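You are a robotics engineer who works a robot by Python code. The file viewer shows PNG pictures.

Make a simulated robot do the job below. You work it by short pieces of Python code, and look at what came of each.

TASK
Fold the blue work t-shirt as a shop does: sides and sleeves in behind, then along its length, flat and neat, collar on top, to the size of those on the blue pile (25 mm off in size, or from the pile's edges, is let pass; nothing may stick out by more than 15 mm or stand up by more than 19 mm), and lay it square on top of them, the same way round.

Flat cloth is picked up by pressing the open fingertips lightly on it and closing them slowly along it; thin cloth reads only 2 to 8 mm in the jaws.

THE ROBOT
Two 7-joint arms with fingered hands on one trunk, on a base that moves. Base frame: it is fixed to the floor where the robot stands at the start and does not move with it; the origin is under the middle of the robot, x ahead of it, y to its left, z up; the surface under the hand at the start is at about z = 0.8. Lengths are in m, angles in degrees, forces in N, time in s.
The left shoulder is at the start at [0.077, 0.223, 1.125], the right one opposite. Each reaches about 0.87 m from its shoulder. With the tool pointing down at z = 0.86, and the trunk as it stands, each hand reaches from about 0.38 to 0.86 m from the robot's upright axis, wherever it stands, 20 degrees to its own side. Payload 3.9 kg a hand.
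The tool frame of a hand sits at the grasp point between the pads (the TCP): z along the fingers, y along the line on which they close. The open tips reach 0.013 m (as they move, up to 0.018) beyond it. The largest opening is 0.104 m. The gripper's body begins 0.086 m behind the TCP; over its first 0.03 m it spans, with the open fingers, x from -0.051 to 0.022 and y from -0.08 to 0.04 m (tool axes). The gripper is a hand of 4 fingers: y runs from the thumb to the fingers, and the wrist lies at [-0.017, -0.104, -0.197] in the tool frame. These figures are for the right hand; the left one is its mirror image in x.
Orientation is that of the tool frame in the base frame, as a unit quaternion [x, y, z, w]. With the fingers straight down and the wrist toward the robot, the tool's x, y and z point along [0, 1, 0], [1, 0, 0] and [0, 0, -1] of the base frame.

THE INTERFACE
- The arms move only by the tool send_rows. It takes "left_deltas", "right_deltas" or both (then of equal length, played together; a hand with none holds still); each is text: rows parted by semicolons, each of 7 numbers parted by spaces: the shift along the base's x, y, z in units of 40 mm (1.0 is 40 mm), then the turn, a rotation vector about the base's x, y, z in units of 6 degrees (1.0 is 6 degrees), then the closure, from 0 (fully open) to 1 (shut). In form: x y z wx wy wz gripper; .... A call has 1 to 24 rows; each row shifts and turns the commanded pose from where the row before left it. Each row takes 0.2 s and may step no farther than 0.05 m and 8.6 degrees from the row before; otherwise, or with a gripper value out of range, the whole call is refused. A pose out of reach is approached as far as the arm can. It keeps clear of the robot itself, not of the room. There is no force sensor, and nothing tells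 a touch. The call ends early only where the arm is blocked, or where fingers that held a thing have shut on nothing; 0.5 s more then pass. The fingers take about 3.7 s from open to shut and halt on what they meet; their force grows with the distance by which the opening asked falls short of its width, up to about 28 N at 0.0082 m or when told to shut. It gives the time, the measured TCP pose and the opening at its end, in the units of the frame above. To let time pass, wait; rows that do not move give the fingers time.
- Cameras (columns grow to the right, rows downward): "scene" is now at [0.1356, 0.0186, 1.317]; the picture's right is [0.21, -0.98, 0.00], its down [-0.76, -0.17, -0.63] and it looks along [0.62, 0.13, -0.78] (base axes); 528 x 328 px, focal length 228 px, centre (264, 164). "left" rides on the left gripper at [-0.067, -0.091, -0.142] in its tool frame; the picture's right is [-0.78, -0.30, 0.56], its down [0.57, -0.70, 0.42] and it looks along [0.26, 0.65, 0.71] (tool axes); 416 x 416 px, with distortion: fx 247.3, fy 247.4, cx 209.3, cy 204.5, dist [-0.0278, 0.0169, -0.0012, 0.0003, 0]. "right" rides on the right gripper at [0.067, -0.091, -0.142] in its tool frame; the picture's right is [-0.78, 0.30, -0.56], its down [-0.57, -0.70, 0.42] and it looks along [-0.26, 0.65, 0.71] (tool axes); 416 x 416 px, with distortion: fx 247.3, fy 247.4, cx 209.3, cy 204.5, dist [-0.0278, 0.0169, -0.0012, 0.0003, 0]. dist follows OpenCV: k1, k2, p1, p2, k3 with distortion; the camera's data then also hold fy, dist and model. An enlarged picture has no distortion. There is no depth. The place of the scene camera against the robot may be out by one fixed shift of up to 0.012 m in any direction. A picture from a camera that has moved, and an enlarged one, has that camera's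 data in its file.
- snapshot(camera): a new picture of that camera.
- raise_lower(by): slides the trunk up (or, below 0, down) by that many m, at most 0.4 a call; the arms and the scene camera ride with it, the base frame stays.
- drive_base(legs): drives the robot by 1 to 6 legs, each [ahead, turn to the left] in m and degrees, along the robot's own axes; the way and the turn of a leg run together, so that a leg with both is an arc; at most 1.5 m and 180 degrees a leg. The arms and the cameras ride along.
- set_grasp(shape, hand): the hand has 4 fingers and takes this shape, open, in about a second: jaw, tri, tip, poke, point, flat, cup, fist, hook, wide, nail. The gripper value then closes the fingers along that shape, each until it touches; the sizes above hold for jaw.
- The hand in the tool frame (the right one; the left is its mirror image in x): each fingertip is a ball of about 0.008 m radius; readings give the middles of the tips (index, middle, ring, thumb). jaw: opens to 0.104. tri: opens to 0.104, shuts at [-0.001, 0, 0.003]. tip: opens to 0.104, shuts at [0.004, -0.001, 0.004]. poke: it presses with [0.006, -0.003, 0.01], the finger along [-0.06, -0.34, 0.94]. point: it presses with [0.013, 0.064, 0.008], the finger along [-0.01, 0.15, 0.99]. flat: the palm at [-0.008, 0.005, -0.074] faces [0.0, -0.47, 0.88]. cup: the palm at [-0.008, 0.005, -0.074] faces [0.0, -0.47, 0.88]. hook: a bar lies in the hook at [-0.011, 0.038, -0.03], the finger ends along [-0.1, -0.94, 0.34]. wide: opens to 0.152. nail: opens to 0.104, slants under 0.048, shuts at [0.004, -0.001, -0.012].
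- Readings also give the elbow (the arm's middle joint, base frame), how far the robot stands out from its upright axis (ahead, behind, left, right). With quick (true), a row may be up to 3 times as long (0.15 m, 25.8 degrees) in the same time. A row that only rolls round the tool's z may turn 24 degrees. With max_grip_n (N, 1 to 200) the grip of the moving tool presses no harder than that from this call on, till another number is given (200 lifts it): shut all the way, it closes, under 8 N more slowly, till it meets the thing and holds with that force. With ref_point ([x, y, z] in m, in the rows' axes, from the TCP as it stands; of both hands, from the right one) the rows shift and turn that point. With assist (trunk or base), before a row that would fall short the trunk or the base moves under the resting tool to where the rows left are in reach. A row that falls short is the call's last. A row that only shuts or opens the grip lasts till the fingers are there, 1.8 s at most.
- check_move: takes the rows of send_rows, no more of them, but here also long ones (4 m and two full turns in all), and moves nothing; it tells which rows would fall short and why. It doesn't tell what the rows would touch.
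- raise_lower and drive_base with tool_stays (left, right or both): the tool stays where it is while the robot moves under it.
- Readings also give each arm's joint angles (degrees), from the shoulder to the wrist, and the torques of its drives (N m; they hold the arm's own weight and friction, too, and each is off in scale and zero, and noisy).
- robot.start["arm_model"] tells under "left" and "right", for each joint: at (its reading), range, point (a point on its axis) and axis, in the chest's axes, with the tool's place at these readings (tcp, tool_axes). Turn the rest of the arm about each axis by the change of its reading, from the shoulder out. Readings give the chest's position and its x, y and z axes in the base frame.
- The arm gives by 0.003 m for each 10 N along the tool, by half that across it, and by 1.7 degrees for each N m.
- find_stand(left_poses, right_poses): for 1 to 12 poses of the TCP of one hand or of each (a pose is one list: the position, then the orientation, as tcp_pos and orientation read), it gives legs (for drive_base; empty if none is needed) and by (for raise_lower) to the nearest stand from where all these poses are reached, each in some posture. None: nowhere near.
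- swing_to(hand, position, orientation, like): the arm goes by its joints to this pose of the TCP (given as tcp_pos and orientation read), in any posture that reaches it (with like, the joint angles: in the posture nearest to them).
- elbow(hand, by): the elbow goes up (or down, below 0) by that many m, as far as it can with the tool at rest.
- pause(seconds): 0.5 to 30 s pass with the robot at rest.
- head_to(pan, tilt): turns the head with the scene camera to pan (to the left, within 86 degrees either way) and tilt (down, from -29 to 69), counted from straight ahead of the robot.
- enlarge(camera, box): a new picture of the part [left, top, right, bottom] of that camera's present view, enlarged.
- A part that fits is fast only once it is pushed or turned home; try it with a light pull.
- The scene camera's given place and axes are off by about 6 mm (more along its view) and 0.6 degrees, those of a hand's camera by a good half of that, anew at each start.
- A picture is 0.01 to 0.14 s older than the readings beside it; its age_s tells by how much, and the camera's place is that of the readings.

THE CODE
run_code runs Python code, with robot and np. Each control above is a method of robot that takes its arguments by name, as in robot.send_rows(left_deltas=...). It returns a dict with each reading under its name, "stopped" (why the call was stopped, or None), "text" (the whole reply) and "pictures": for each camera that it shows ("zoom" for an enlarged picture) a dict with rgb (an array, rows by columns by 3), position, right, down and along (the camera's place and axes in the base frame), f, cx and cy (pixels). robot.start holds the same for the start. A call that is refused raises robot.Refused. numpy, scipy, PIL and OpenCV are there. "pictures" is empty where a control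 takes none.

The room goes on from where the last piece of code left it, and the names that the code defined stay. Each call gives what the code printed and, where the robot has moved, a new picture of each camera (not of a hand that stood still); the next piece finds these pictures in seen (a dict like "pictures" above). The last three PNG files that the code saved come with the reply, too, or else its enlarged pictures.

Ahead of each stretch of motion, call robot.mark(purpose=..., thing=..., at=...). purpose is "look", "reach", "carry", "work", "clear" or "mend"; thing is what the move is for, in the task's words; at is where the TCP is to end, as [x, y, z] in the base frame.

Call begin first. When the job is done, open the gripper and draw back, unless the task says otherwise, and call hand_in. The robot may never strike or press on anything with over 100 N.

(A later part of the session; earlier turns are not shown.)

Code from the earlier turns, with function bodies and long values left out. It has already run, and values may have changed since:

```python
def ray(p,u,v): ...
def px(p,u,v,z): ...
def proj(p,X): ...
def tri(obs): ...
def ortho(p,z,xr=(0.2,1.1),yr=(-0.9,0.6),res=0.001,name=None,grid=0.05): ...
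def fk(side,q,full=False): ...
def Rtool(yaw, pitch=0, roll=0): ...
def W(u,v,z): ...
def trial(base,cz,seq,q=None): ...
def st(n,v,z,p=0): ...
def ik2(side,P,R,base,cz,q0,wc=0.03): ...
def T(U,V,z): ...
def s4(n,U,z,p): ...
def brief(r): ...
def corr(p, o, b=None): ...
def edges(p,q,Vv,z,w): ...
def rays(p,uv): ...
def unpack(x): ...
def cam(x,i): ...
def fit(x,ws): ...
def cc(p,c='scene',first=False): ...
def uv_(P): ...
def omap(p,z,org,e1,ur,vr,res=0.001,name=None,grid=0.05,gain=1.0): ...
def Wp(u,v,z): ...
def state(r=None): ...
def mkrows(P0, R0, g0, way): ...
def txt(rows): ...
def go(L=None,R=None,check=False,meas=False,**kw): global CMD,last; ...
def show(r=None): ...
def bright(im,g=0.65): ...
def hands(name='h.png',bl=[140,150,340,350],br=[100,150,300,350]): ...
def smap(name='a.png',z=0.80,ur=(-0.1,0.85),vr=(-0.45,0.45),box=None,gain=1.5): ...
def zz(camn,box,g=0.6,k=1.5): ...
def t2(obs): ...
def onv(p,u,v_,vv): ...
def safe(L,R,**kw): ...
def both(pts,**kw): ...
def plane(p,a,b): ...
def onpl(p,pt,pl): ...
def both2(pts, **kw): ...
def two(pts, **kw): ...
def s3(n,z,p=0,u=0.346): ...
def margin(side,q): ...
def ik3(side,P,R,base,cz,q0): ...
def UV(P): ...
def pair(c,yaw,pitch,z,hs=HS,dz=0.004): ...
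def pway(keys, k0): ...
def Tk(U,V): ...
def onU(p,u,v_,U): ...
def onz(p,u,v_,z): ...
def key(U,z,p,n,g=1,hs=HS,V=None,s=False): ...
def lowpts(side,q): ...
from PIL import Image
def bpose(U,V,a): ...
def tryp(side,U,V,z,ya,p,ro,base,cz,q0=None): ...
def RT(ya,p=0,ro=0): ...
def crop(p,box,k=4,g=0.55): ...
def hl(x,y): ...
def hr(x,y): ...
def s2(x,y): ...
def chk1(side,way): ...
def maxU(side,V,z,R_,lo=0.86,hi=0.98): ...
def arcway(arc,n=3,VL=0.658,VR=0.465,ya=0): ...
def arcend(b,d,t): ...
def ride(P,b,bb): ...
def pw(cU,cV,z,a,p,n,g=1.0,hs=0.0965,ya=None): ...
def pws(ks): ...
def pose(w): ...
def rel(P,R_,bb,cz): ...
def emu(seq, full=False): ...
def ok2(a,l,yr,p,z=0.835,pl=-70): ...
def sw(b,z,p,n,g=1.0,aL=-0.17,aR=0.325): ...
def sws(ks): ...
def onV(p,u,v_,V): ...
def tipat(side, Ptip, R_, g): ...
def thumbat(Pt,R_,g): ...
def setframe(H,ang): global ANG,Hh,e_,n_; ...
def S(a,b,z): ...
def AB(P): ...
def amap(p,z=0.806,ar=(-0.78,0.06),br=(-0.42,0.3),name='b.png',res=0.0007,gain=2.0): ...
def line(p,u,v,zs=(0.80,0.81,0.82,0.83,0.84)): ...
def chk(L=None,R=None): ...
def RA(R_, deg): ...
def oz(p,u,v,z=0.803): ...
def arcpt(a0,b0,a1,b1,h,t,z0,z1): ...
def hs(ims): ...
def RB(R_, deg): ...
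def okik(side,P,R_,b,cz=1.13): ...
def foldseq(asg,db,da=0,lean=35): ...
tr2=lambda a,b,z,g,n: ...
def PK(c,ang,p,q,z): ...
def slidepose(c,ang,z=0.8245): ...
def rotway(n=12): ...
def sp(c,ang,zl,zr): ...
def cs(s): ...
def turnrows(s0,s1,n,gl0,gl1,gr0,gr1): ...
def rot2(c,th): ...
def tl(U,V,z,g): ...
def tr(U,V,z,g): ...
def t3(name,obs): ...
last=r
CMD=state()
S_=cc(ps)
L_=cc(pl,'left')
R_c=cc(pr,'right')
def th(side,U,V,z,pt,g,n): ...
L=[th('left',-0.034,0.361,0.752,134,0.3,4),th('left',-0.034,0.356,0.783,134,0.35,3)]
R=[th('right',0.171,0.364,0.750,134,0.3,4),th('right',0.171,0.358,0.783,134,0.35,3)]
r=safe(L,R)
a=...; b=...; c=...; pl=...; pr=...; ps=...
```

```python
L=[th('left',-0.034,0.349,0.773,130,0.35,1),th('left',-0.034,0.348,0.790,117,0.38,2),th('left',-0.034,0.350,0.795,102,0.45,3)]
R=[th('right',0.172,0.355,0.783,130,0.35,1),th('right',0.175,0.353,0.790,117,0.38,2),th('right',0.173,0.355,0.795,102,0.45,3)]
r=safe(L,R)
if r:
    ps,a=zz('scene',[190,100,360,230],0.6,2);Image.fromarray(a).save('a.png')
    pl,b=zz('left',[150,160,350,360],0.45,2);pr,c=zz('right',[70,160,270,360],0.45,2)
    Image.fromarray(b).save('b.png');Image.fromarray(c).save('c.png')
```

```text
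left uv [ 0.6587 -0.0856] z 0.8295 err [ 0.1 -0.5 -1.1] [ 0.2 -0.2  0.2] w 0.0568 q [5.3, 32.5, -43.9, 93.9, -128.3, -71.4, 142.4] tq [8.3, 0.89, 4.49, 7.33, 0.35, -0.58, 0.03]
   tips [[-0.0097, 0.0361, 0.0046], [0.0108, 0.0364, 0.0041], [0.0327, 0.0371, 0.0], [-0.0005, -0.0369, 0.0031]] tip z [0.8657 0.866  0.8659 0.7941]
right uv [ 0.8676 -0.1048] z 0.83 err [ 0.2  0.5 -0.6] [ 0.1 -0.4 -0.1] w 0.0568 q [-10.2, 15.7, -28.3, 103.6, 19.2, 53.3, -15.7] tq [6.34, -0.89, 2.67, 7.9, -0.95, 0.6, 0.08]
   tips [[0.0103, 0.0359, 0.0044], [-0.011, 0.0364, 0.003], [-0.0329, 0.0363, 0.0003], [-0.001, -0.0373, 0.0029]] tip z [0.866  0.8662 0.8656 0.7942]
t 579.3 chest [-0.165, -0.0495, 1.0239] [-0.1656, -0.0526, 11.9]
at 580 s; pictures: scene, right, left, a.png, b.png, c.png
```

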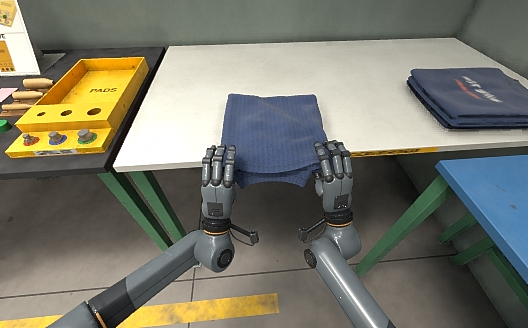

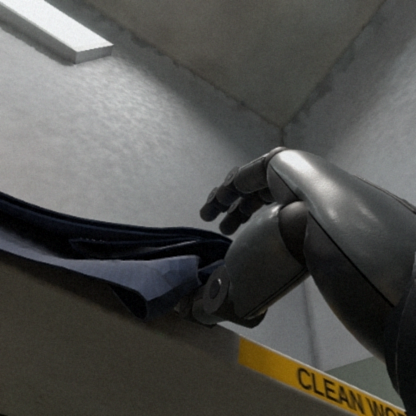

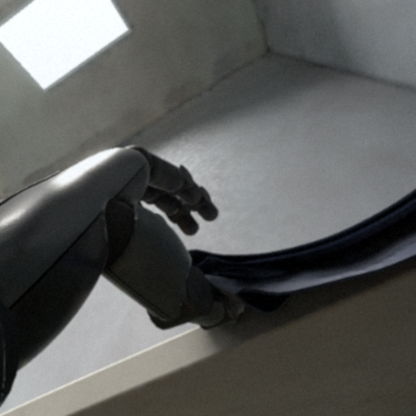

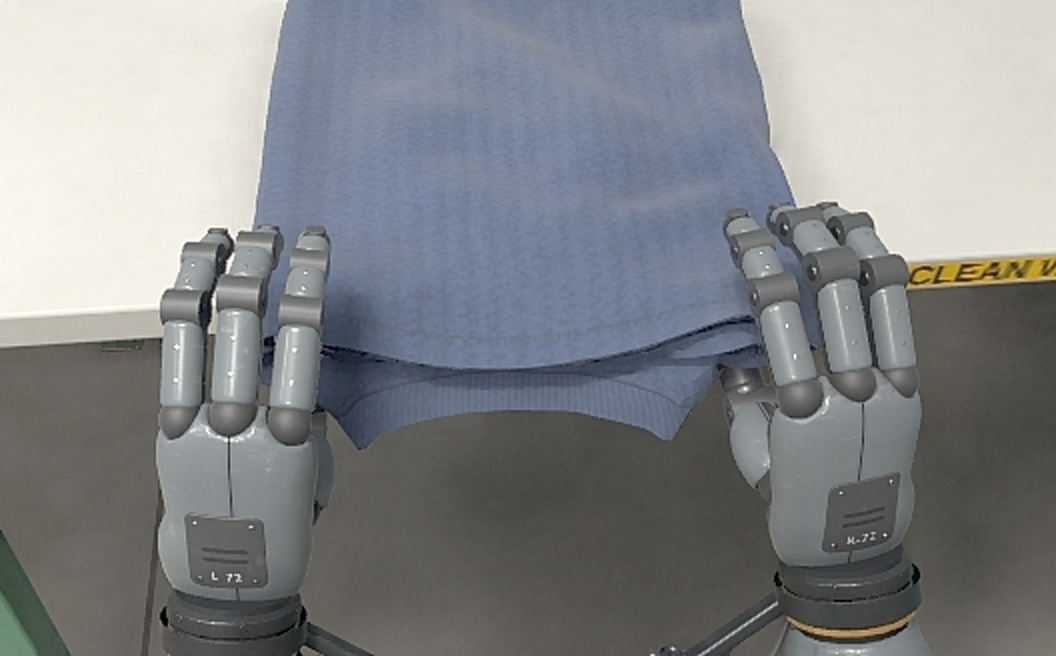

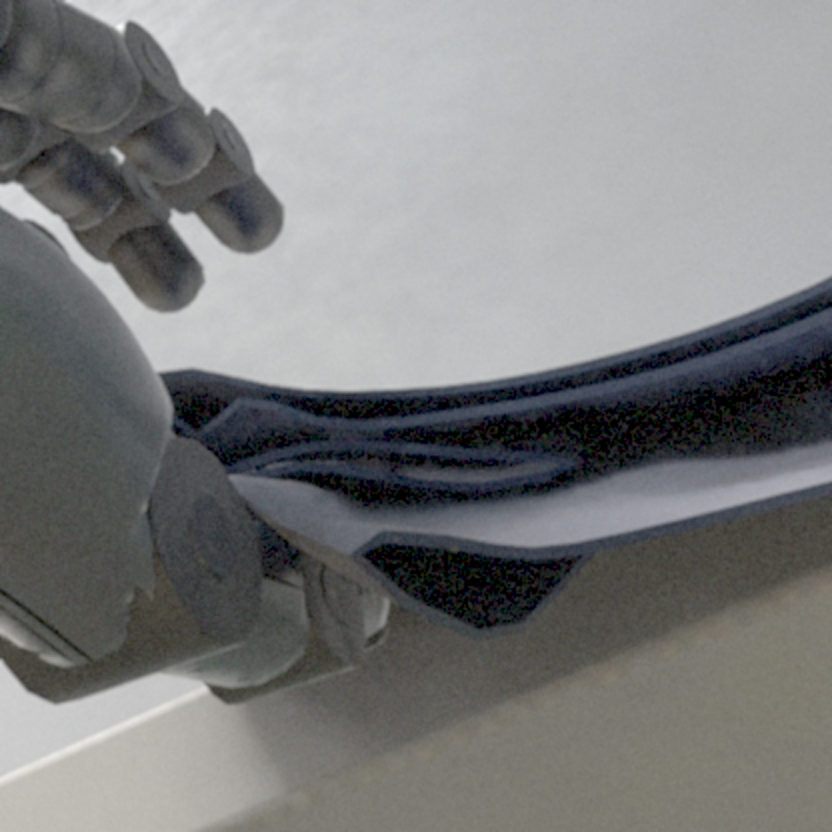

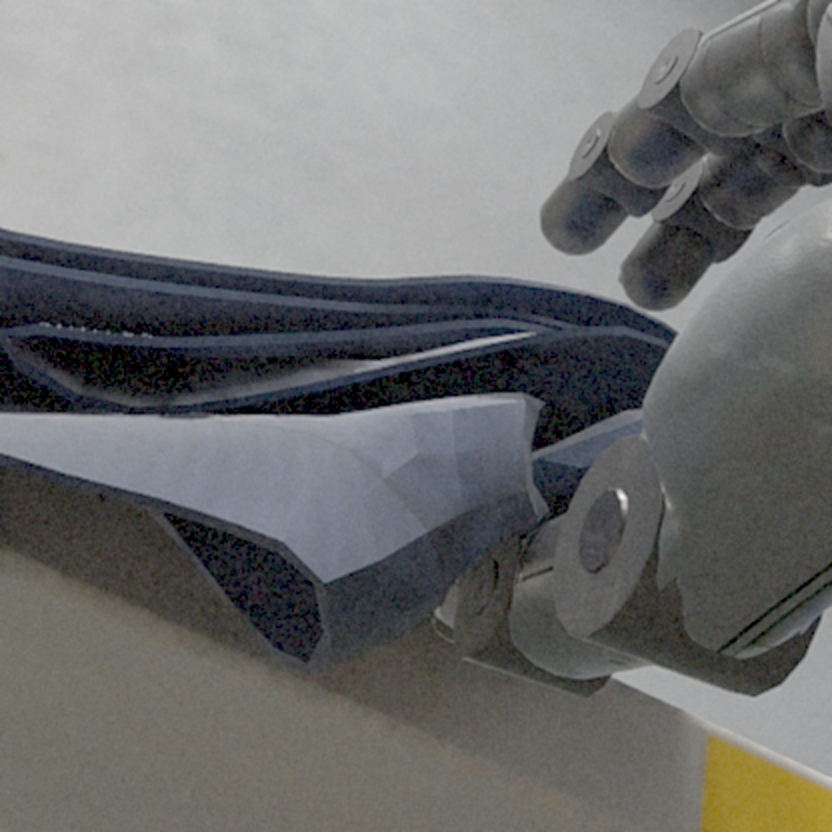

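```python
S_=cc(ps);L_=cc(pl,'left');R_c=cc(pr,'right')
def curve_int(pa,uv,pb,poly):
    # ray of pa through uv against polyline in pb
    o,d=ray(pa,uv[0]/2,uv[1]/2);ts=np.linspace(0.3,0.7,801);P=o+np.outer(ts,d);q=proj(pb,P)*2
    poly=np.array(poly,float);pts=np.vstack([np.linspace(poly[i],poly[i+1],60) for i in range(len(poly)-1)])
    D=np.linalg.norm(q[:,None]-pts[None],axis=2).min(1);i=D.argmin();return UV(P[i])[0],round(D[i],1)
hemR=[(0,232),(200,262),(370,278),(480,276),(600,300),(675,340)]
for uv in [(650,345),(700,327),(745,315)]: print('R hem',curve_int(S_,uv,R_c,hemR))
hemL=[(165,374),(200,371),(280,390),(400,390),(600,360),(830,280)]
for uv in [(268,338),(330,343),(400,360)]: print('L hem',curve_int(S_,uv,L_,hemL))
t3('neckR',[(S_,670,440),(R_c,310,668)]);t3('neckL',[(S_,360,450),(L_,355,555)])
st=state()
for s in st: print(s,UV(np.array(last[s+'_fingertips'])@st[s][1].T+st[s][0]))
```

```text
R hem (array([0.1288, 0.3219, 0.8052]), np.float64(0.6))
R hem (array([0.1512, 0.3208, 0.8178]), np.float64(1.7))
R hem (array([0.1718, 0.3208, 0.8247]), np.float64(1.2))
L hem (array([-0.0529,  0.3214,  0.8257]), np.float64(6.5))
L hem (array([-0.0255,  0.3285,  0.8118]), np.float64(1.6))
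L hem (array([0.0073, 0.3276, 0.7974]), np.float64(1.8))
neckR [0.1439 0.3053 0.7485] [array([0.8, 0. ]), array([-4.6, -0.9])]
neckL [-0.0185  0.297   0.7657] [array([-3.9,  1.1]), array([18.7, -7.7])]
left [[-0.0261  0.3347  0.8657]
 [-0.0464  0.3376  0.866 ]
 [-0.0687  0.3372  0.8659]
 [-0.0331  0.3501  0.7941]]
right [[0.1648 0.3397 0.866 ]
 [0.1861 0.3419 0.8662]
 [0.2081 0.3431 0.8656]
 [0.1736 0.3557 0.7942]]
at 580 s; pictures: none, as the robot has not moved
```

```python
L=[th('left',-0.034,0.351,0.797,91,0.62,4),th('left',-0.034,0.351,0.799,91,0.92,6)]
R=[th('right',0.173,0.355,0.797,93,0.62,4),th('right',0.173,0.355,0.799,93,0.92,6)]
L.append((L[-1][0],L[-1][1],1.0,1));R.append((R[-1][0],R[-1][1],1.0,1))
r=safe(L,R)
if r:
    ps,a=zz('scene',[190,100,360,230],0.6,2);Image.fromarray(a).save('a.png')
    pl,b=zz('left',[150,160,350,360],0.45,2);pr,c=zz('right',[70,160,270,360],0.45,2)
    Image.fromarray(b).save('b.png');Image.fromarray(c).save('c.png')
```

```text
left uv [ 0.6606 -0.0776] z 0.8113 err [-0.1 -0.2 -0.7] [ 0.3 -0.1  0.2] w 0.0084 q [2.2, 33.8, -43.5, 98.8, -121.1, -62.1, 137.5] tq [7.26, 1.66, 4.23, 8.01, 0.23, -0.62, 0.04]
   tips [[-0.0075, 0.0118, 0.0045], [0.011, 0.0134, 0.0031], [0.0298, 0.009, 0.001], [-0.0005, -0.0072, 0.0014]] tip z [0.8232 0.8248 0.8205 0.8041]
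right uv [ 0.8673 -0.098 ] z 0.8113 err [ 0.1  0.4 -0.6] [ 0.3 -0.1 -0.1] w 0.0084 q [-13.5, 15.0, -27.1, 107.9, 20.3, 42.2, -16.6] tq [5.5, -0.8, 2.32, 7.83, -0.94, 0.81, 0.07]
   tips [[0.0085, 0.0094, 0.0027], [-0.0112, 0.0115, 0.0028], [-0.0299, 0.0082, 0.0017], [0.0004, -0.0094, 0.0014]] tip z [0.8209 0.8229 0.8195 0.802 ]
t 585.2 chest [-0.165, -0.0495, 1.0239] [-0.1656, -0.0526, 11.9]
at 586 s; pictures: scene, right, left, a.png, b.png, c.png
```

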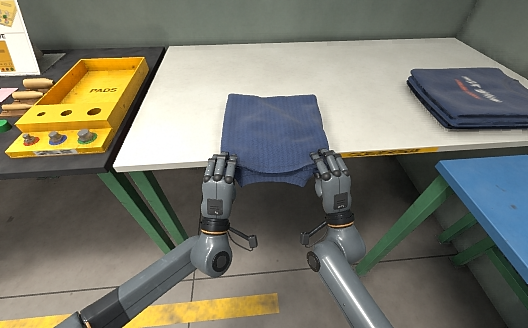

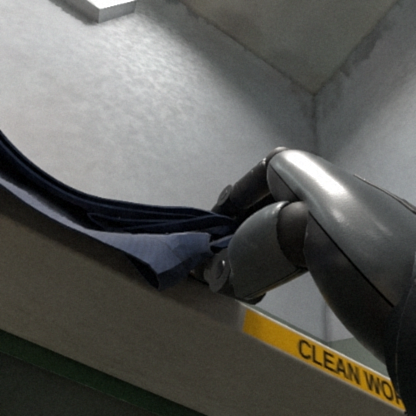

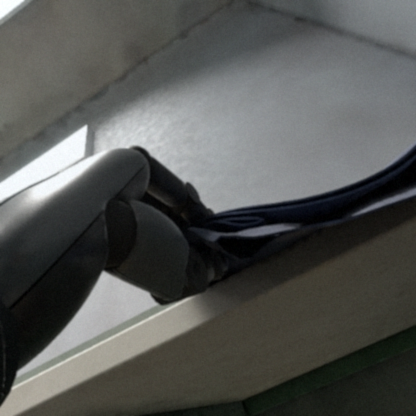

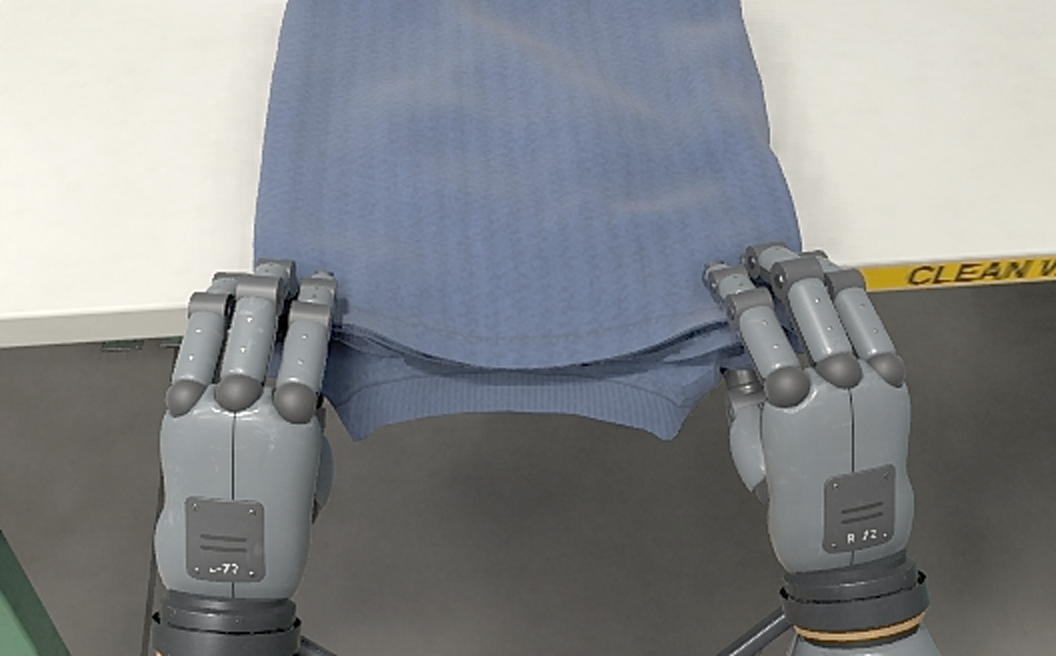

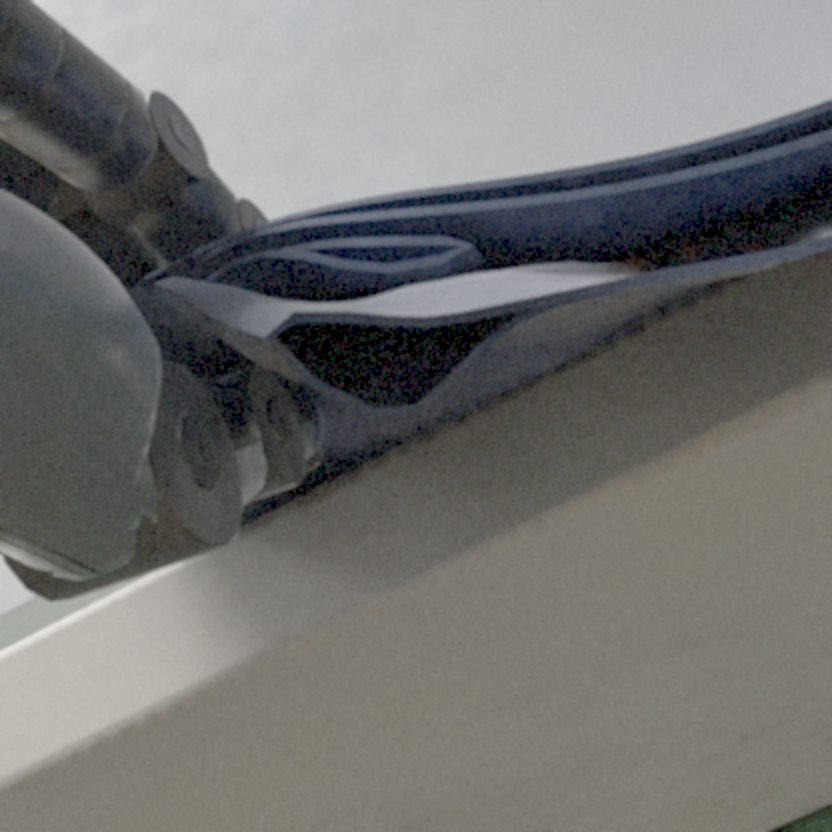

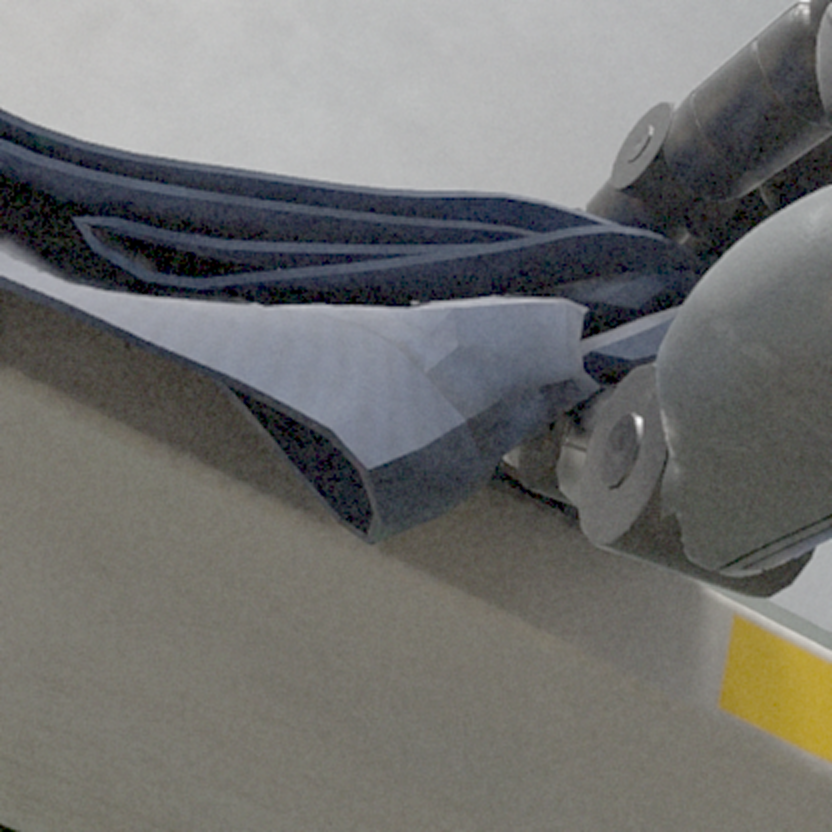

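```python
robot.mark(purpose='carry',thing='blue work t-shirt',at=list(map(float,T(0.87,0.67,0.87))))
UL,UR=UV(CMD['left'][0])[0][0],UV(CMD['right'][0])[0][0];print(UL,UR)
path=[(0.352,0.84,86,2),(0.357,0.885,72,3),(0.385,0.96,52,4),(0.43,1.02,36,3),(0.48,1.065,24,3)]
L=[(T(UL-0.001,v-0.001,z),RT(80,pt),1.0,n) for v,z,pt,n in path]
R=[(T(UR+0.001,v+0.002,z),RT(100,pt),1.0,n) for v,z,pt,n in path]
r=safe(L,R)
if r:
    ps,a=zz('scene',[130,0,420,230],0.6,2);Image.fromarray(a).save('a.png')
```

```text
-0.034560505158369635 0.1736391022046623
left uv [0.6752 0.0524] z 1.0637 err [-0.4 -0.7 -1.3] [-0.   0.1  0. ] w 0.0048 q [56.7, 12.6, -13.5, 107.6, 6.3, -99.6, 26.9] tq [15.92, 2.79, 3.52, 4.83, -0.88, 1.08, 0.1]
   tips [[-0.0073, 0.0108, 0.0043], [0.0107, 0.0115, 0.0036], [0.0305, 0.0064, 0.0022], [-0.0002, -0.0082, 0.0027]] tip z [1.0641 1.0651 1.0643 1.0579]
right uv [0.8833 0.0317] z 1.064 err [ 0.1  0.7 -1. ] [ 0.2 -0.1  0.3] w 0.0016 q [55.9, 16.4, -6.7, 105.3, 19.3, -93.7, 16.7] tq [17.58, 3.03, 4.25, 4.15, -0.86, 1.09, 0.12]
   tips [[0.0073, 0.0076, 0.0038], [-0.0115, 0.0101, 0.0031], [-0.0295, 0.0041, -0.0001], [-0.0014, -0.0102, 0.0019]] tip z [1.0637 1.0653 1.0657 1.0581]
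t 589.7 chest [-0.1651, -0.0496, 1.0239] [-0.1656, -0.0527, 11.9]
at 590 s; pictures: scene, right, left, a.png
```

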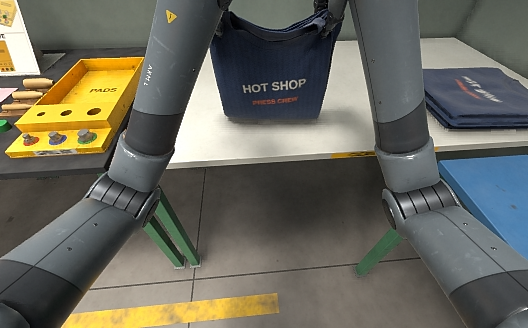

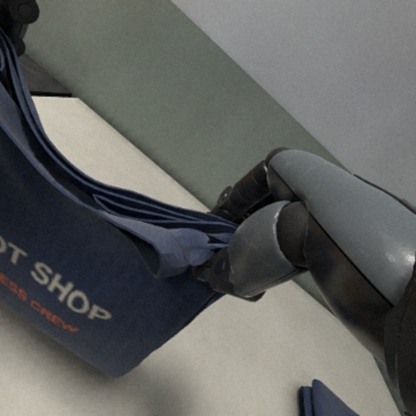

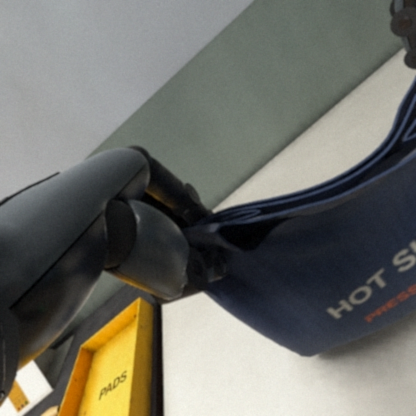

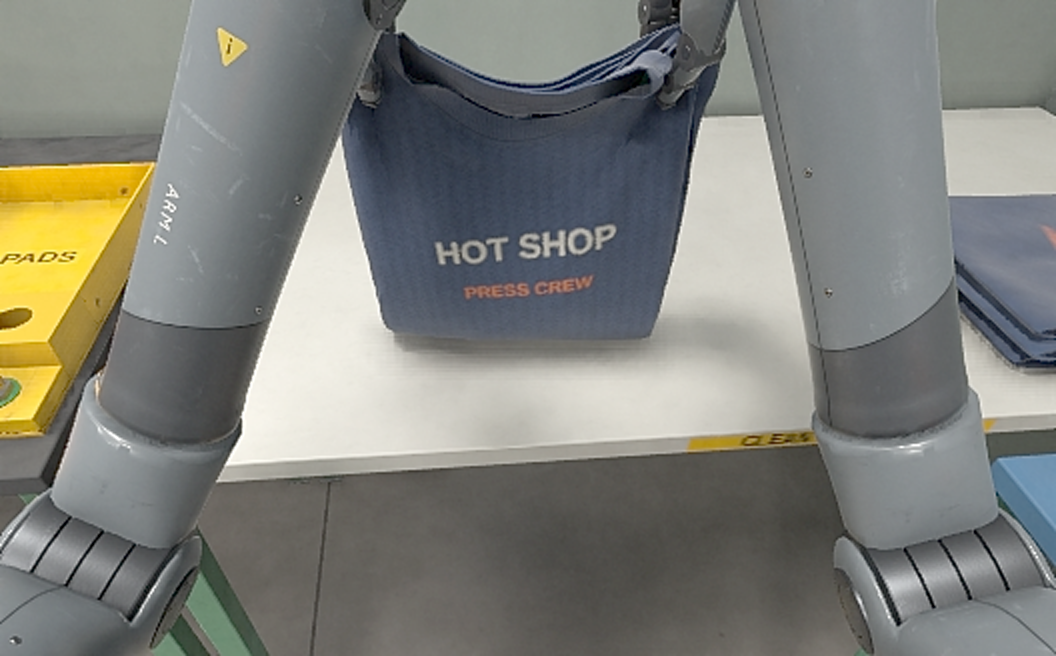

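```python
pl,b=zz('left',[150,160,310,320],0.45,2);pr,c=zz('right',[120,160,280,320],0.45,2)
Image.fromarray(b).save('b.png');Image.fromarray(c).save('c.png')
r=robot.snapshot(camera='scene');print([ (k,r[k]) for k in r if 'width' in k])
```

```text
[]
at 593 s; pictures: b.png, c.png
```

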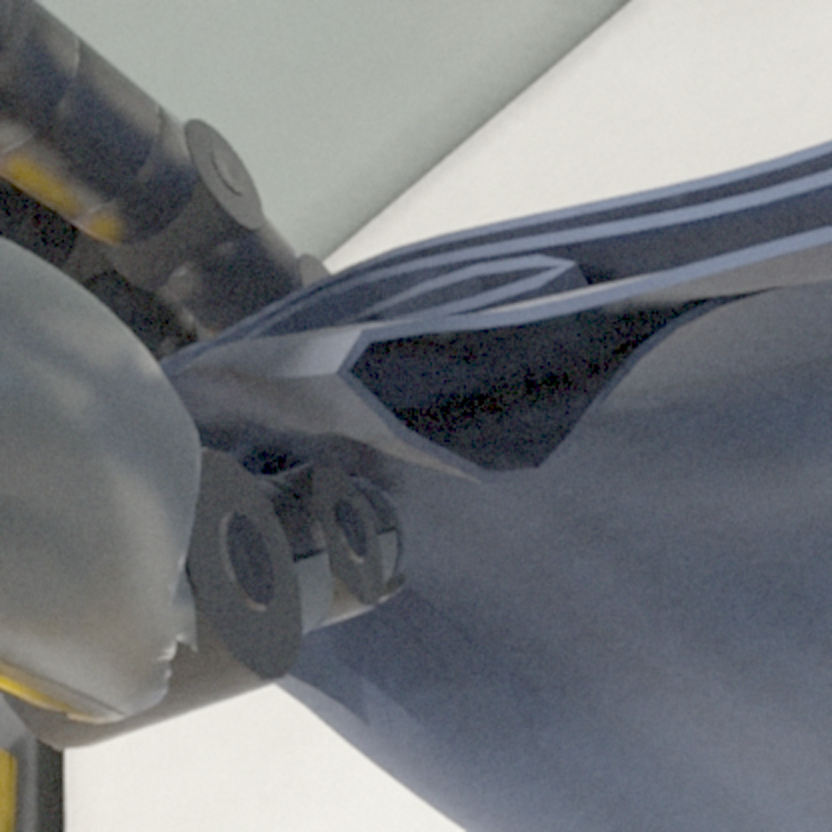

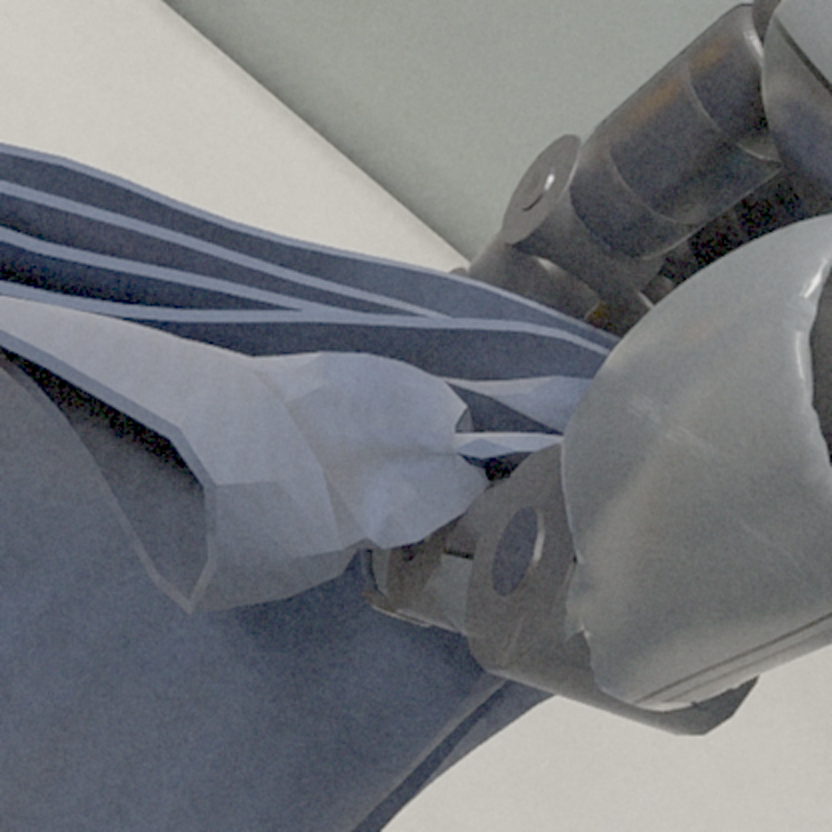

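```python
r=robot.raise_lower(by=0.125);last=r;CMD=state();show()
from scipy.optimize import fsolve
b0=tuple(last['robot x, y, heading']);bt=bpose(0.178,0.143,18.8);tt=bt[2]-b0[2]
s,d=fsolve(lambda x:np.array(arcend(arcend(b0,x[0],0),x[1],tt)[:2])-bt[:2],[0.1,0.3]);print(s,d,tt,bt)
for f in (0.45,0.5,0.55):
    bA=arcend(arcend(b0,s,0),d*f,tt*f);print(f,UV([bA[0],bA[1],0]),bA[2]+73,[UV(ride(CMD[k][0],b0,bA))[0] for k in CMD])
```

```text
left uv [0.6752 0.0532] z 1.1879 err [0. 0. 0.] [0. 0. 0.] w 0.0048 q [56.6, 12.1, -13.2, 107.6, 5.8, -99.6, 26.5] tq [16.91, 2.74, 3.9, 4.58, -0.72, 0.93, 0.02]
   tips [[-0.0073, 0.0108, 0.0043], [0.0107, 0.0115, 0.0036], [0.0305, 0.0064, 0.0022], [-0.0002, -0.0082, 0.0027]] tip z [1.1884 1.1893 1.1885 1.1821]
right uv [0.8832 0.0324] z 1.188 err [0. 0. 0.] [0. 0. 0.] w 0.0012 q [55.9, 16.3, -6.7, 105.4, 19.2, -93.7, 16.7] tq [18.66, 3.91, 4.75, 3.72, -0.72, 0.92, 0.12]
   tips [[0.0073, 0.0076, 0.0038], [-0.0115, 0.0101, 0.0031], [-0.0295, 0.0041, -0.0001], [-0.0014, -0.0102, 0.0019]] tip z [1.1877 1.1893 1.1897 1.1821]
t 597.5 chest [-0.1643, -0.0498, 1.1484] [-0.1656, -0.0526, 11.9]
0.10481467031047756 0.28559706999495327 -66.10000000000001 (np.float64(0.18879374354336118), np.float64(-0.12841309278606894), -54.2)
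0.45 [[0.0546 0.0501 0.    ]] 55.154999999999994 [array([0.3464, 0.6354, 1.1879]), array([0.5297, 0.535 , 1.188 ])]
0.5 [[0.0631 0.0616 0.    ]] 51.849999999999994 [array([0.3882, 0.6291, 1.1879]), array([0.5654, 0.5183, 1.188 ])]
0.55 [[0.0722 0.0725 0.    ]] 48.54499999999999 [array([0.4295, 0.6203, 1.1879]), array([0.6   , 0.4995, 1.188 ])]
at 598 s; pictures: scene, right, left
```

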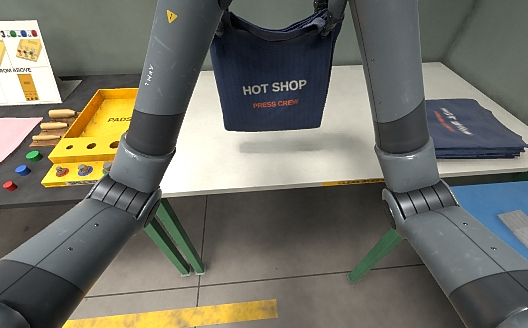

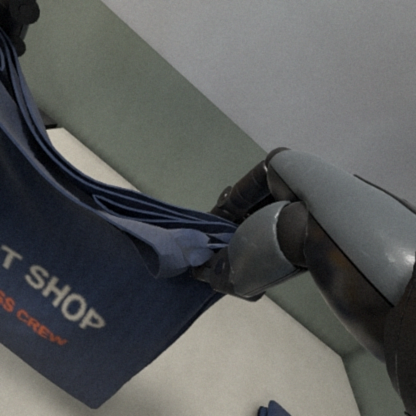

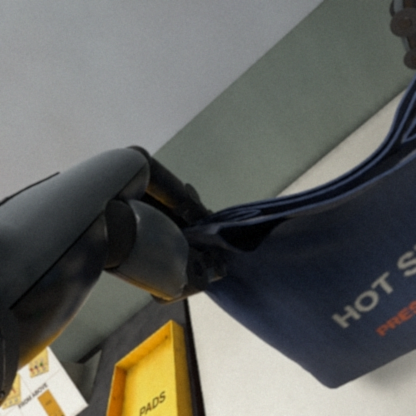

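```python
ps,a=zz('scene',[200,0,360,140],0.6,2);Image.fromarray(a).save('a.png')
pl,b=zz('left',[236,236,416,416],0.5,2);pr,c=zz('right',[0,236,180,416],0.5,2)
Image.fromarray(b).save('b.png');Image.fromarray(c).save('c.png')
cz=last['chest position'][2]
HS=0.1045
def pair(c,ang,z,pt,yl=-10,yr=10,ro=0):
    # c: centre (U,V); ang: facing direction in table frame
    return (PK(c,ang,0,HS,z),RT(ang+yl,pt,ro)),(PK(c,ang,0,-HS,z),RT(ang+yr,pt,ro))
bA=arcend(arcend(b0,s,0),d*0.5,tt*0.5);bM=arcend(arcend(b0,s,0),d*0.75,tt*0.75)
cA=(0.477,0.574);aA=58
print('turn first',emu([(bA,cz,*pair(cA,aA,1.188,24)),(bA,cz,*pair((0.51,0.575),30,1.188,24)),(bM,cz,*pair((0.51,0.575),30,1.188,24)),(bt,cz,*pair((0.51,0.575),30,1.188,24)),(bt,cz,*pair((0.56,0.575),0,1.188,20))],True))
print('turn after',emu([(bA,cz,*pair(cA,aA,1.188,24)),(bM,cz,*pair(cA,aA,1.188,24)),(bt,cz,*pair(cA,aA,1.188,24)),(bt,cz,*pair((0.52,0.575),30,1.188,22)),(bt,cz,*pair((0.56,0.575),0,1.188,20))],True))
for pt in (0,10,20):
  for yl,yr,ro in ((0,10,0),(5,10,10)):
    print('lay',pt,yl,yr,ro,emu([(bt,cz,*pair((0.56,0.575),0,1.188,20)),(bt,cz,*pair((0.62,0.575),0,1.08,10)),(bt,cz,*pair((0.75,0.575),0,0.97,pt,yl,yr,ro)),(bt,cz,*pair((0.84,0.575),0,0.89,pt,yl,yr,ro)),(bt,cz,*pair((0.87,0.575),0,0.875,pt,yl,yr,ro)),(bt,cz,*pair((0.89,0.575),0,0.875,pt,yl,yr,ro))]))
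```

```text
turn first every row is in reach
turn after left hand would fall short: row 3, 4 (row 3: joint 4, 6 at its end (1 is at the shoulder); short by 0.163 m and 13.0 degrees; another posture of the arm reaches the last pose; with assist the robot looks for a place from which the rows are in reach)
lay 0 0 10 0 left hand would fall short: row 5, 6 (row 5: the arm is stretched; short by 0.02 m and 0.0 degrees; no clear posture reaches the last pose from here; it does with the bas
right hand would fall short: row 5, 6 (row 5: the arm is stretched; short by 0.003 m and 0.0 degrees; no clear posture reaches the last pose from here; it does with the b
lay 0 5 10 10 left hand would fall short: row 6 (row 6: the arm is stretched; short by 0.019 m and 0.0 degrees; no clear posture reaches the last pose from here; it does with the base 
lay 10 0 10 0 left hand would fall short: row 6 (row 6: the arm is stretched; short by 0.01 m and 0.0 degrees; the last pose is in reach with the trunk moved by -0.05 m; with assist th
lay 10 5 10 10 every row is in reach
lay 20 0 10 0 every row is in reach
lay 20 5 10 10 every row is in reach
at 600 s; pictures: scene, a.png, b.png, c.png
```

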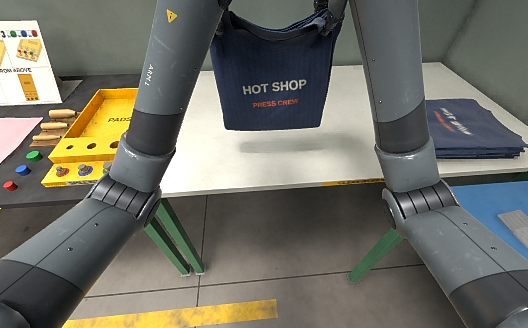

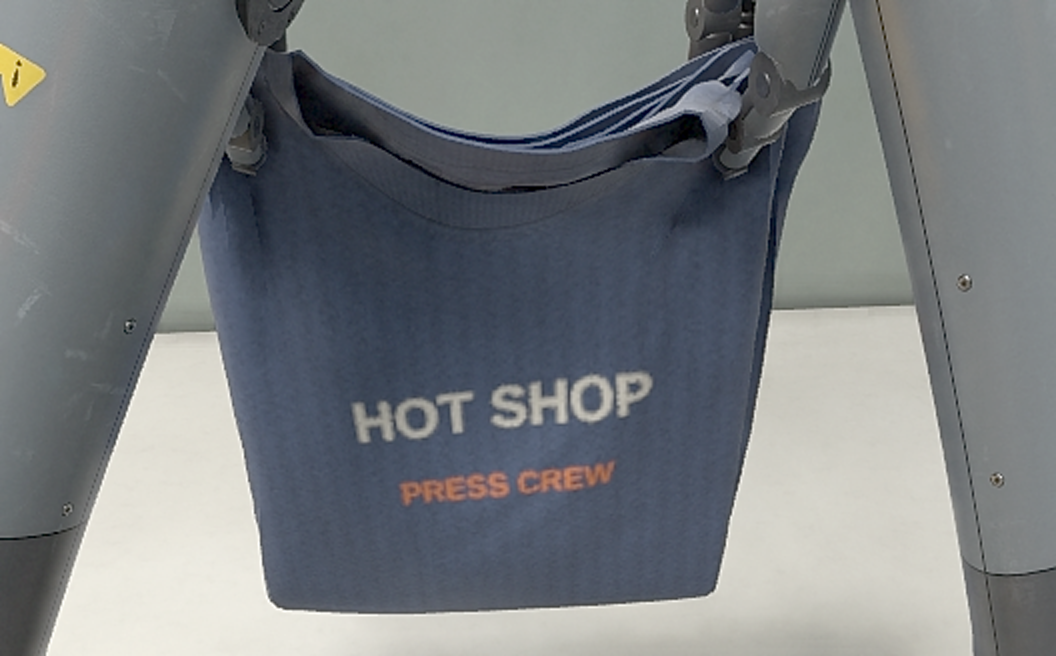

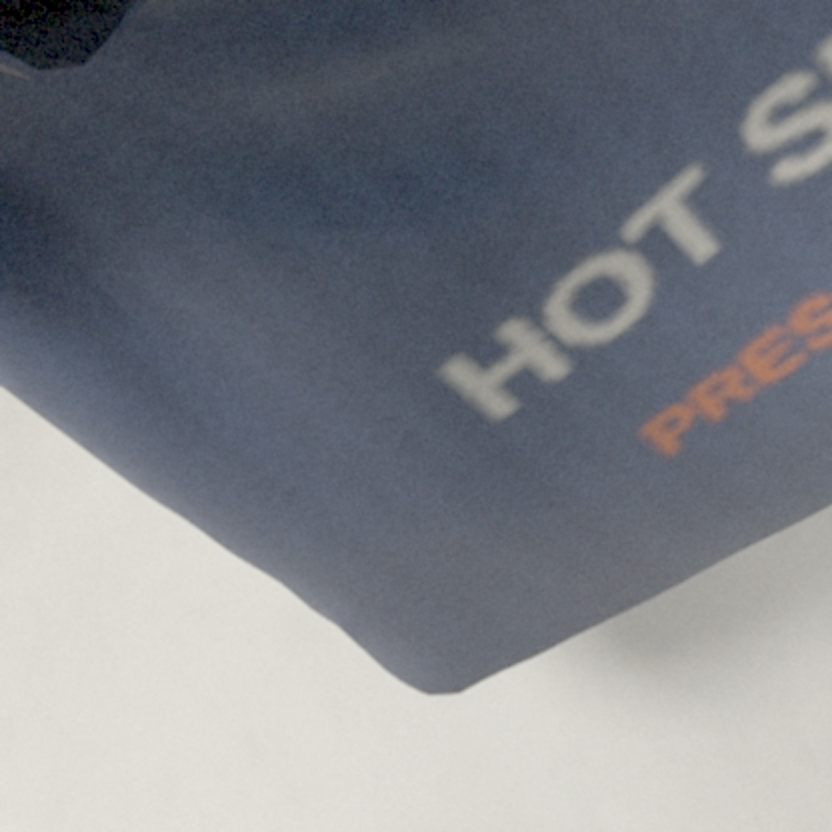

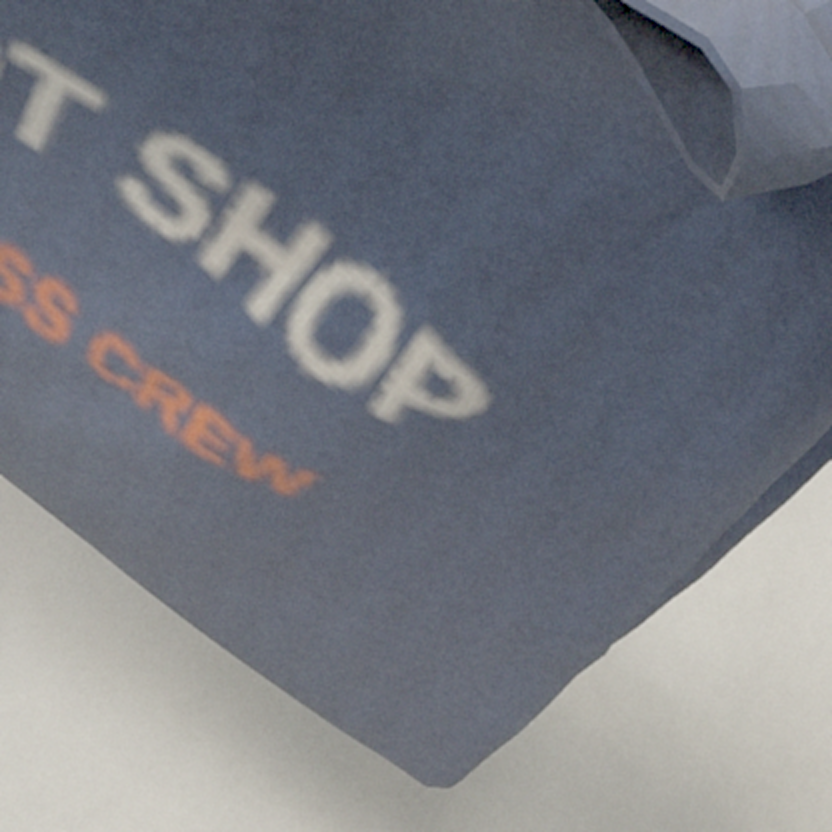

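```python
S_=cc(ps);L_=cc(pl,'left');R_c=cc(pr,'right')
t3('foldL',[(S_,274,606),(L_,440,692)]);t3('foldR',[(S_,714,594),(R_c,440,787)])
t3('H',[(S_,357,403),(L_,440,367)]);t3('P',[(S_,623,417),(R_c,385,418)]);t3('neckR',[(S_,697,161),(R_c,722,198)])
print([UV(CMD[k][0]) for k in CMD])
r=robot.drive_base(legs=[[float(s),0],[float(d*0.5),float(tt*0.5)]]);print(r['stopped']);last=r;CMD=state();show()
print([UV(CMD[k][0]) for k in CMD],UV([*r['robot x, y, heading'][:2],0]))
```

```text
foldL [-0.0609  0.5058  0.9125] [array([-1.8, -0.2]), array([ 3.7, -2. ])]
foldR [0.2182 0.479  0.928 ] [array([-0.1, -0. ]), array([0.1, 0.1])]
H [-0.0007  0.475   1.0678] [array([-4.1,  0.2]), array([ 8.8, -6.5])]
P [0.1423 0.4637 1.0607] [array([1.1, 0.3]), array([-1.4, -2.8])]
neckR [0.1487 0.4204 1.1967] [array([3.3, 0.9]), array([ -6.6, -11.3])]
[array([[-0.0351,  0.4792,  1.1879]]), array([[0.1738, 0.483 , 1.188 ]])]
None
left uv [1.1132 0.1514] z 1.1878 err [0. 0. 0.] [0. 0. 0.] w 0.0032 q [56.5, 12.2, -13.0, 107.8, 6.2, -99.4, 26.2] tq [16.5, 2.02, 3.64, 4.51, -0.8, 0.99, 0.06]
   tips [[-0.0073, 0.0108, 0.0043], [0.0115, 0.0104, 0.0038], [0.0297, 0.0046, 0.0007], [-0.0018, -0.0085, 0.0013]] tip z [1.1883 1.1886 1.189  1.1832]
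right uv [1.2767 0.0199] z 1.1886 err [0. 0. 0.] [0. 0. 0.] w 0.0012 q [56.1, 16.4, -7.0, 105.2, 18.8, -93.9, 16.9] tq [17.91, 3.93, 4.39, 3.83, -0.78, 1.08, 0.12]
   tips [[0.0073, 0.0076, 0.0038], [-0.0115, 0.0101, 0.0031], [-0.0295, 0.0041, -0.0001], [-0.002, -0.0095, 0.0033]] tip z [1.1882 1.1899 1.1905 1.1817]
t 602.8 chest [0.0794, -0.0395, 1.1482] [0.0749, -0.0416, -21.2]
[array([[0.3883, 0.6281, 1.1878]]), array([[0.5661, 0.5167, 1.1886]])] [[0.0617 0.0595 0.    ]]
at 603 s; pictures: scene, right, left
```

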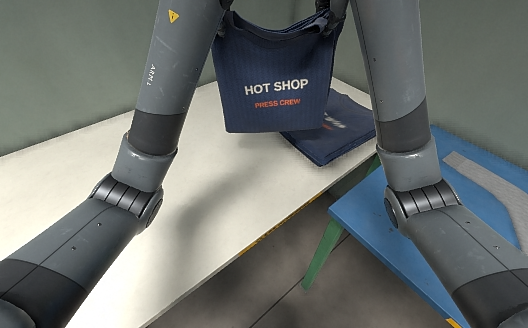

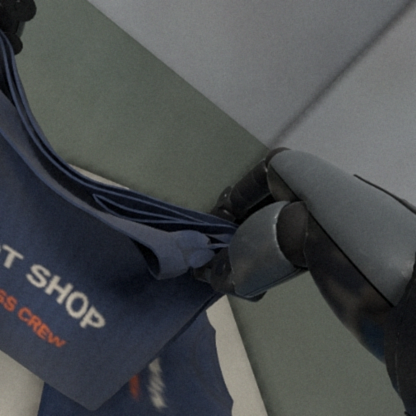

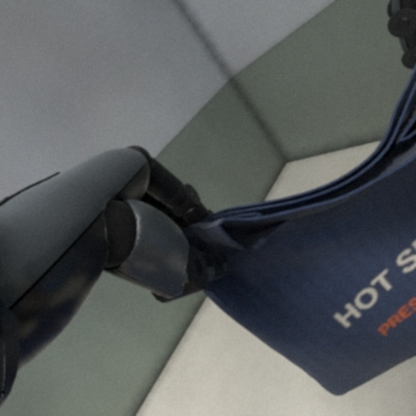

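```python
def pway(items):
    L=[];R=[]
    for it in items:
        c,ang,z,pt,n=it[:5];a_,b_=pair(c,ang,z,pt,*it[5:]);L.append((*a_,1.0,n));R.append((*b_,1.0,n))
    return L,R
print(np.linalg.norm(CMD['left'][0]-CMD['right'][0]))
r=safe(*pway([((0.485,0.574),51,1.188,23,2),((0.495,0.576),41,1.188,22,2),((0.505,0.578),31,1.188,21,2),((0.51,0.58),26,1.188,20,2)]))
b1=tuple(last['robot x, y, heading']);t2=bt[2]-b1[2]
from scipy.optimize import minimize_scalar
d2=minimize_scalar(lambda x:np.linalg.norm(np.array(arcend(b1,x,t2)[:2])-bt[:2]),bounds=(0,0.3),method='bounded').x
print(d2,t2,np.array(arcend(b1,d2,t2))-bt)
if r and not r['stopped']:
    r=robot.drive_base(legs=[[float(d2),float(t2)]],tool_stays='both');print(r['stopped']);last=r;show();CMD=state()
    print([UV(CMD[k][0]) for k in CMD],UV([*r['robot x, y, heading'][:2],0]))
```

```text
0.20982983581940864
left uv [1.194  0.1877] z 1.1889 err [-0.3 -0.1  0.9] [-0.4 -0.2  0.2] w 0.0028 q [68.6, 14.3, -3.6, 80.5, 36.5, -85.6, -2.0] tq [19.29, 4.11, 3.05, 6.7, -0.56, 1.17, 0.1]
   tips [[-0.0079, 0.0107, 0.0043], [0.0114, 0.0109, 0.0038], [0.0297, 0.0046, 0.0007], [-0.0018, -0.0085, 0.0013]] tip z [1.1886 1.1891 1.1898 1.1847]
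right uv [ 1.2628 -0.0092] z 1.1885 err [0.1 0.1 0.5] [-0.3  0.2 -0.2] w 0.0012 q [60.8, 14.4, -17.5, 102.7, -4.2, -111.2, 39.0] tq [17.61, 3.52, 5.56, 3.47, -0.87, 0.79, 0.11]
   tips [[0.0073, 0.0076, 0.0038], [-0.0115, 0.0101, 0.0031], [-0.0295, 0.0041, -0.0001], [-0.002, -0.0095, 0.0033]] tip z [1.1875 1.1891 1.1902 1.1822]
t 606.1 chest [0.0793, -0.039, 1.1483] [0.0748, -0.0416, -21.3]
0.1452696253914502 -32.900000000000006 [-0.0007 -0.0009  0.    ]
None
left uv [1.1875 0.1881] z 1.1885 err [-2.5  6.   0.5] [-0.2 -0.1  0.3] w 0.0028 q [26.1, 44.7, 39.9, 136.0, 58.0, -115.2, 14.5] tq [9.41, 9.74, 2.22, 1.43, -0.43, 1.15, -0.01]
   tips [[-0.0079, 0.0107, 0.0043], [0.0114, 0.0109, 0.0038], [0.0297, 0.0046, 0.0007], [-0.0018, -0.0085, 0.0013]] tip z [1.1882 1.1887 1.1894 1.1843]
right uv [ 1.2577 -0.0089] z 1.1885 err [-1.7  4.9  0.5] [-0.2 -0.1 -0.2] w 0.0012 q [71.2, -14.4, -37.9, 100.6, -0.6, -113.0, 48.5] tq [12.79, -0.38, 6.4, 3.15, -1.05, 0.73, 0.1]
   tips [[0.0073, 0.0076, 0.0038], [-0.0115, 0.0101, 0.0031], [-0.0295, 0.0041, -0.0001], [-0.002, -0.0095, 0.0033]] tip z [1.1875 1.1891 1.1901 1.1821]
t 611.9 chest [0.1899, -0.1235, 1.1478] [0.1896, -0.1233, -53.7]
[array([[0.4578, 0.6733, 1.1885]]), array([[0.5506, 0.4858, 1.1885]])] [[0.1733 0.1453 0.    ]]
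at 612 s; pictures: scene, right, left
```

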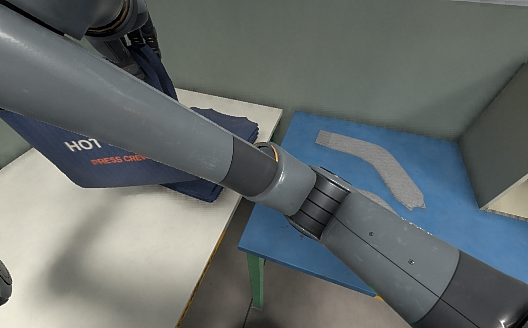

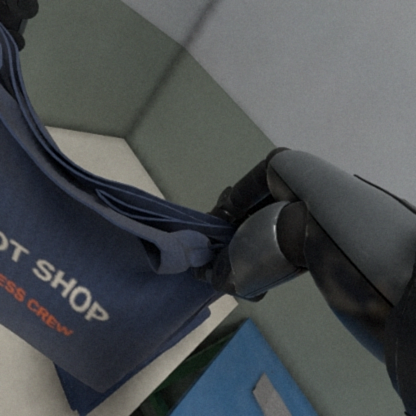

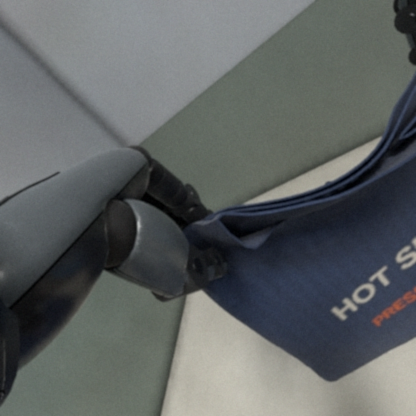

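```python
r=robot.head_to(pan=24,tilt=45);last=r
r=safe(*pway([((0.53,0.58),18,1.185,20,2),((0.555,0.581),9,1.178,20,2,-6,10),((0.578,0.581),-1,1.16,20,3,-3,10)]))
if r:
    ps,a=zz('scene',[120,20,400,230],0.6,2);Image.fromarray(a).save('a.png')
```

```text
left uv [1.3099 0.1856] z 1.1596 err [-0.4  0.1 -0.4] [ 0.2 -0.   0.1] w 0.0028 q [28.0, 52.4, 24.0, 114.8, 69.8, -92.2, 0.1] tq [11.27, 9.53, 5.48, 3.68, -0.53, 1.22, 0.05]
   tips [[-0.0079, 0.0107, 0.0043], [0.0114, 0.0109, 0.0038], [0.0297, 0.0046, 0.0007], [-0.0018, -0.0085, 0.0013]] tip z [1.1592 1.1597 1.1605 1.1555]
right uv [ 1.2812 -0.0216] z 1.1601 err [-0.8  0.6  0.1] [-0.1  0.   0.2] w 0.0012 q [130.5, 22.7, -87.7, 102.5, 75.2, -92.7, 115.9] tq [12.63, 9.74, 8.2, -6.01, -1.32, -0.55, 0.1]
   tips [[0.0073, 0.0076, 0.0038], [-0.0115, 0.0101, 0.0031], [-0.0295, 0.0041, -0.0001], [-0.0034, -0.0097, 0.0031]] tip z [1.1591 1.1607 1.1616 1.1539]
t 617.4 chest [0.1895, -0.1234, 1.1482] [0.1896, -0.1234, -53.7]
at 618 s; pictures: scene, right, left, a.png
```

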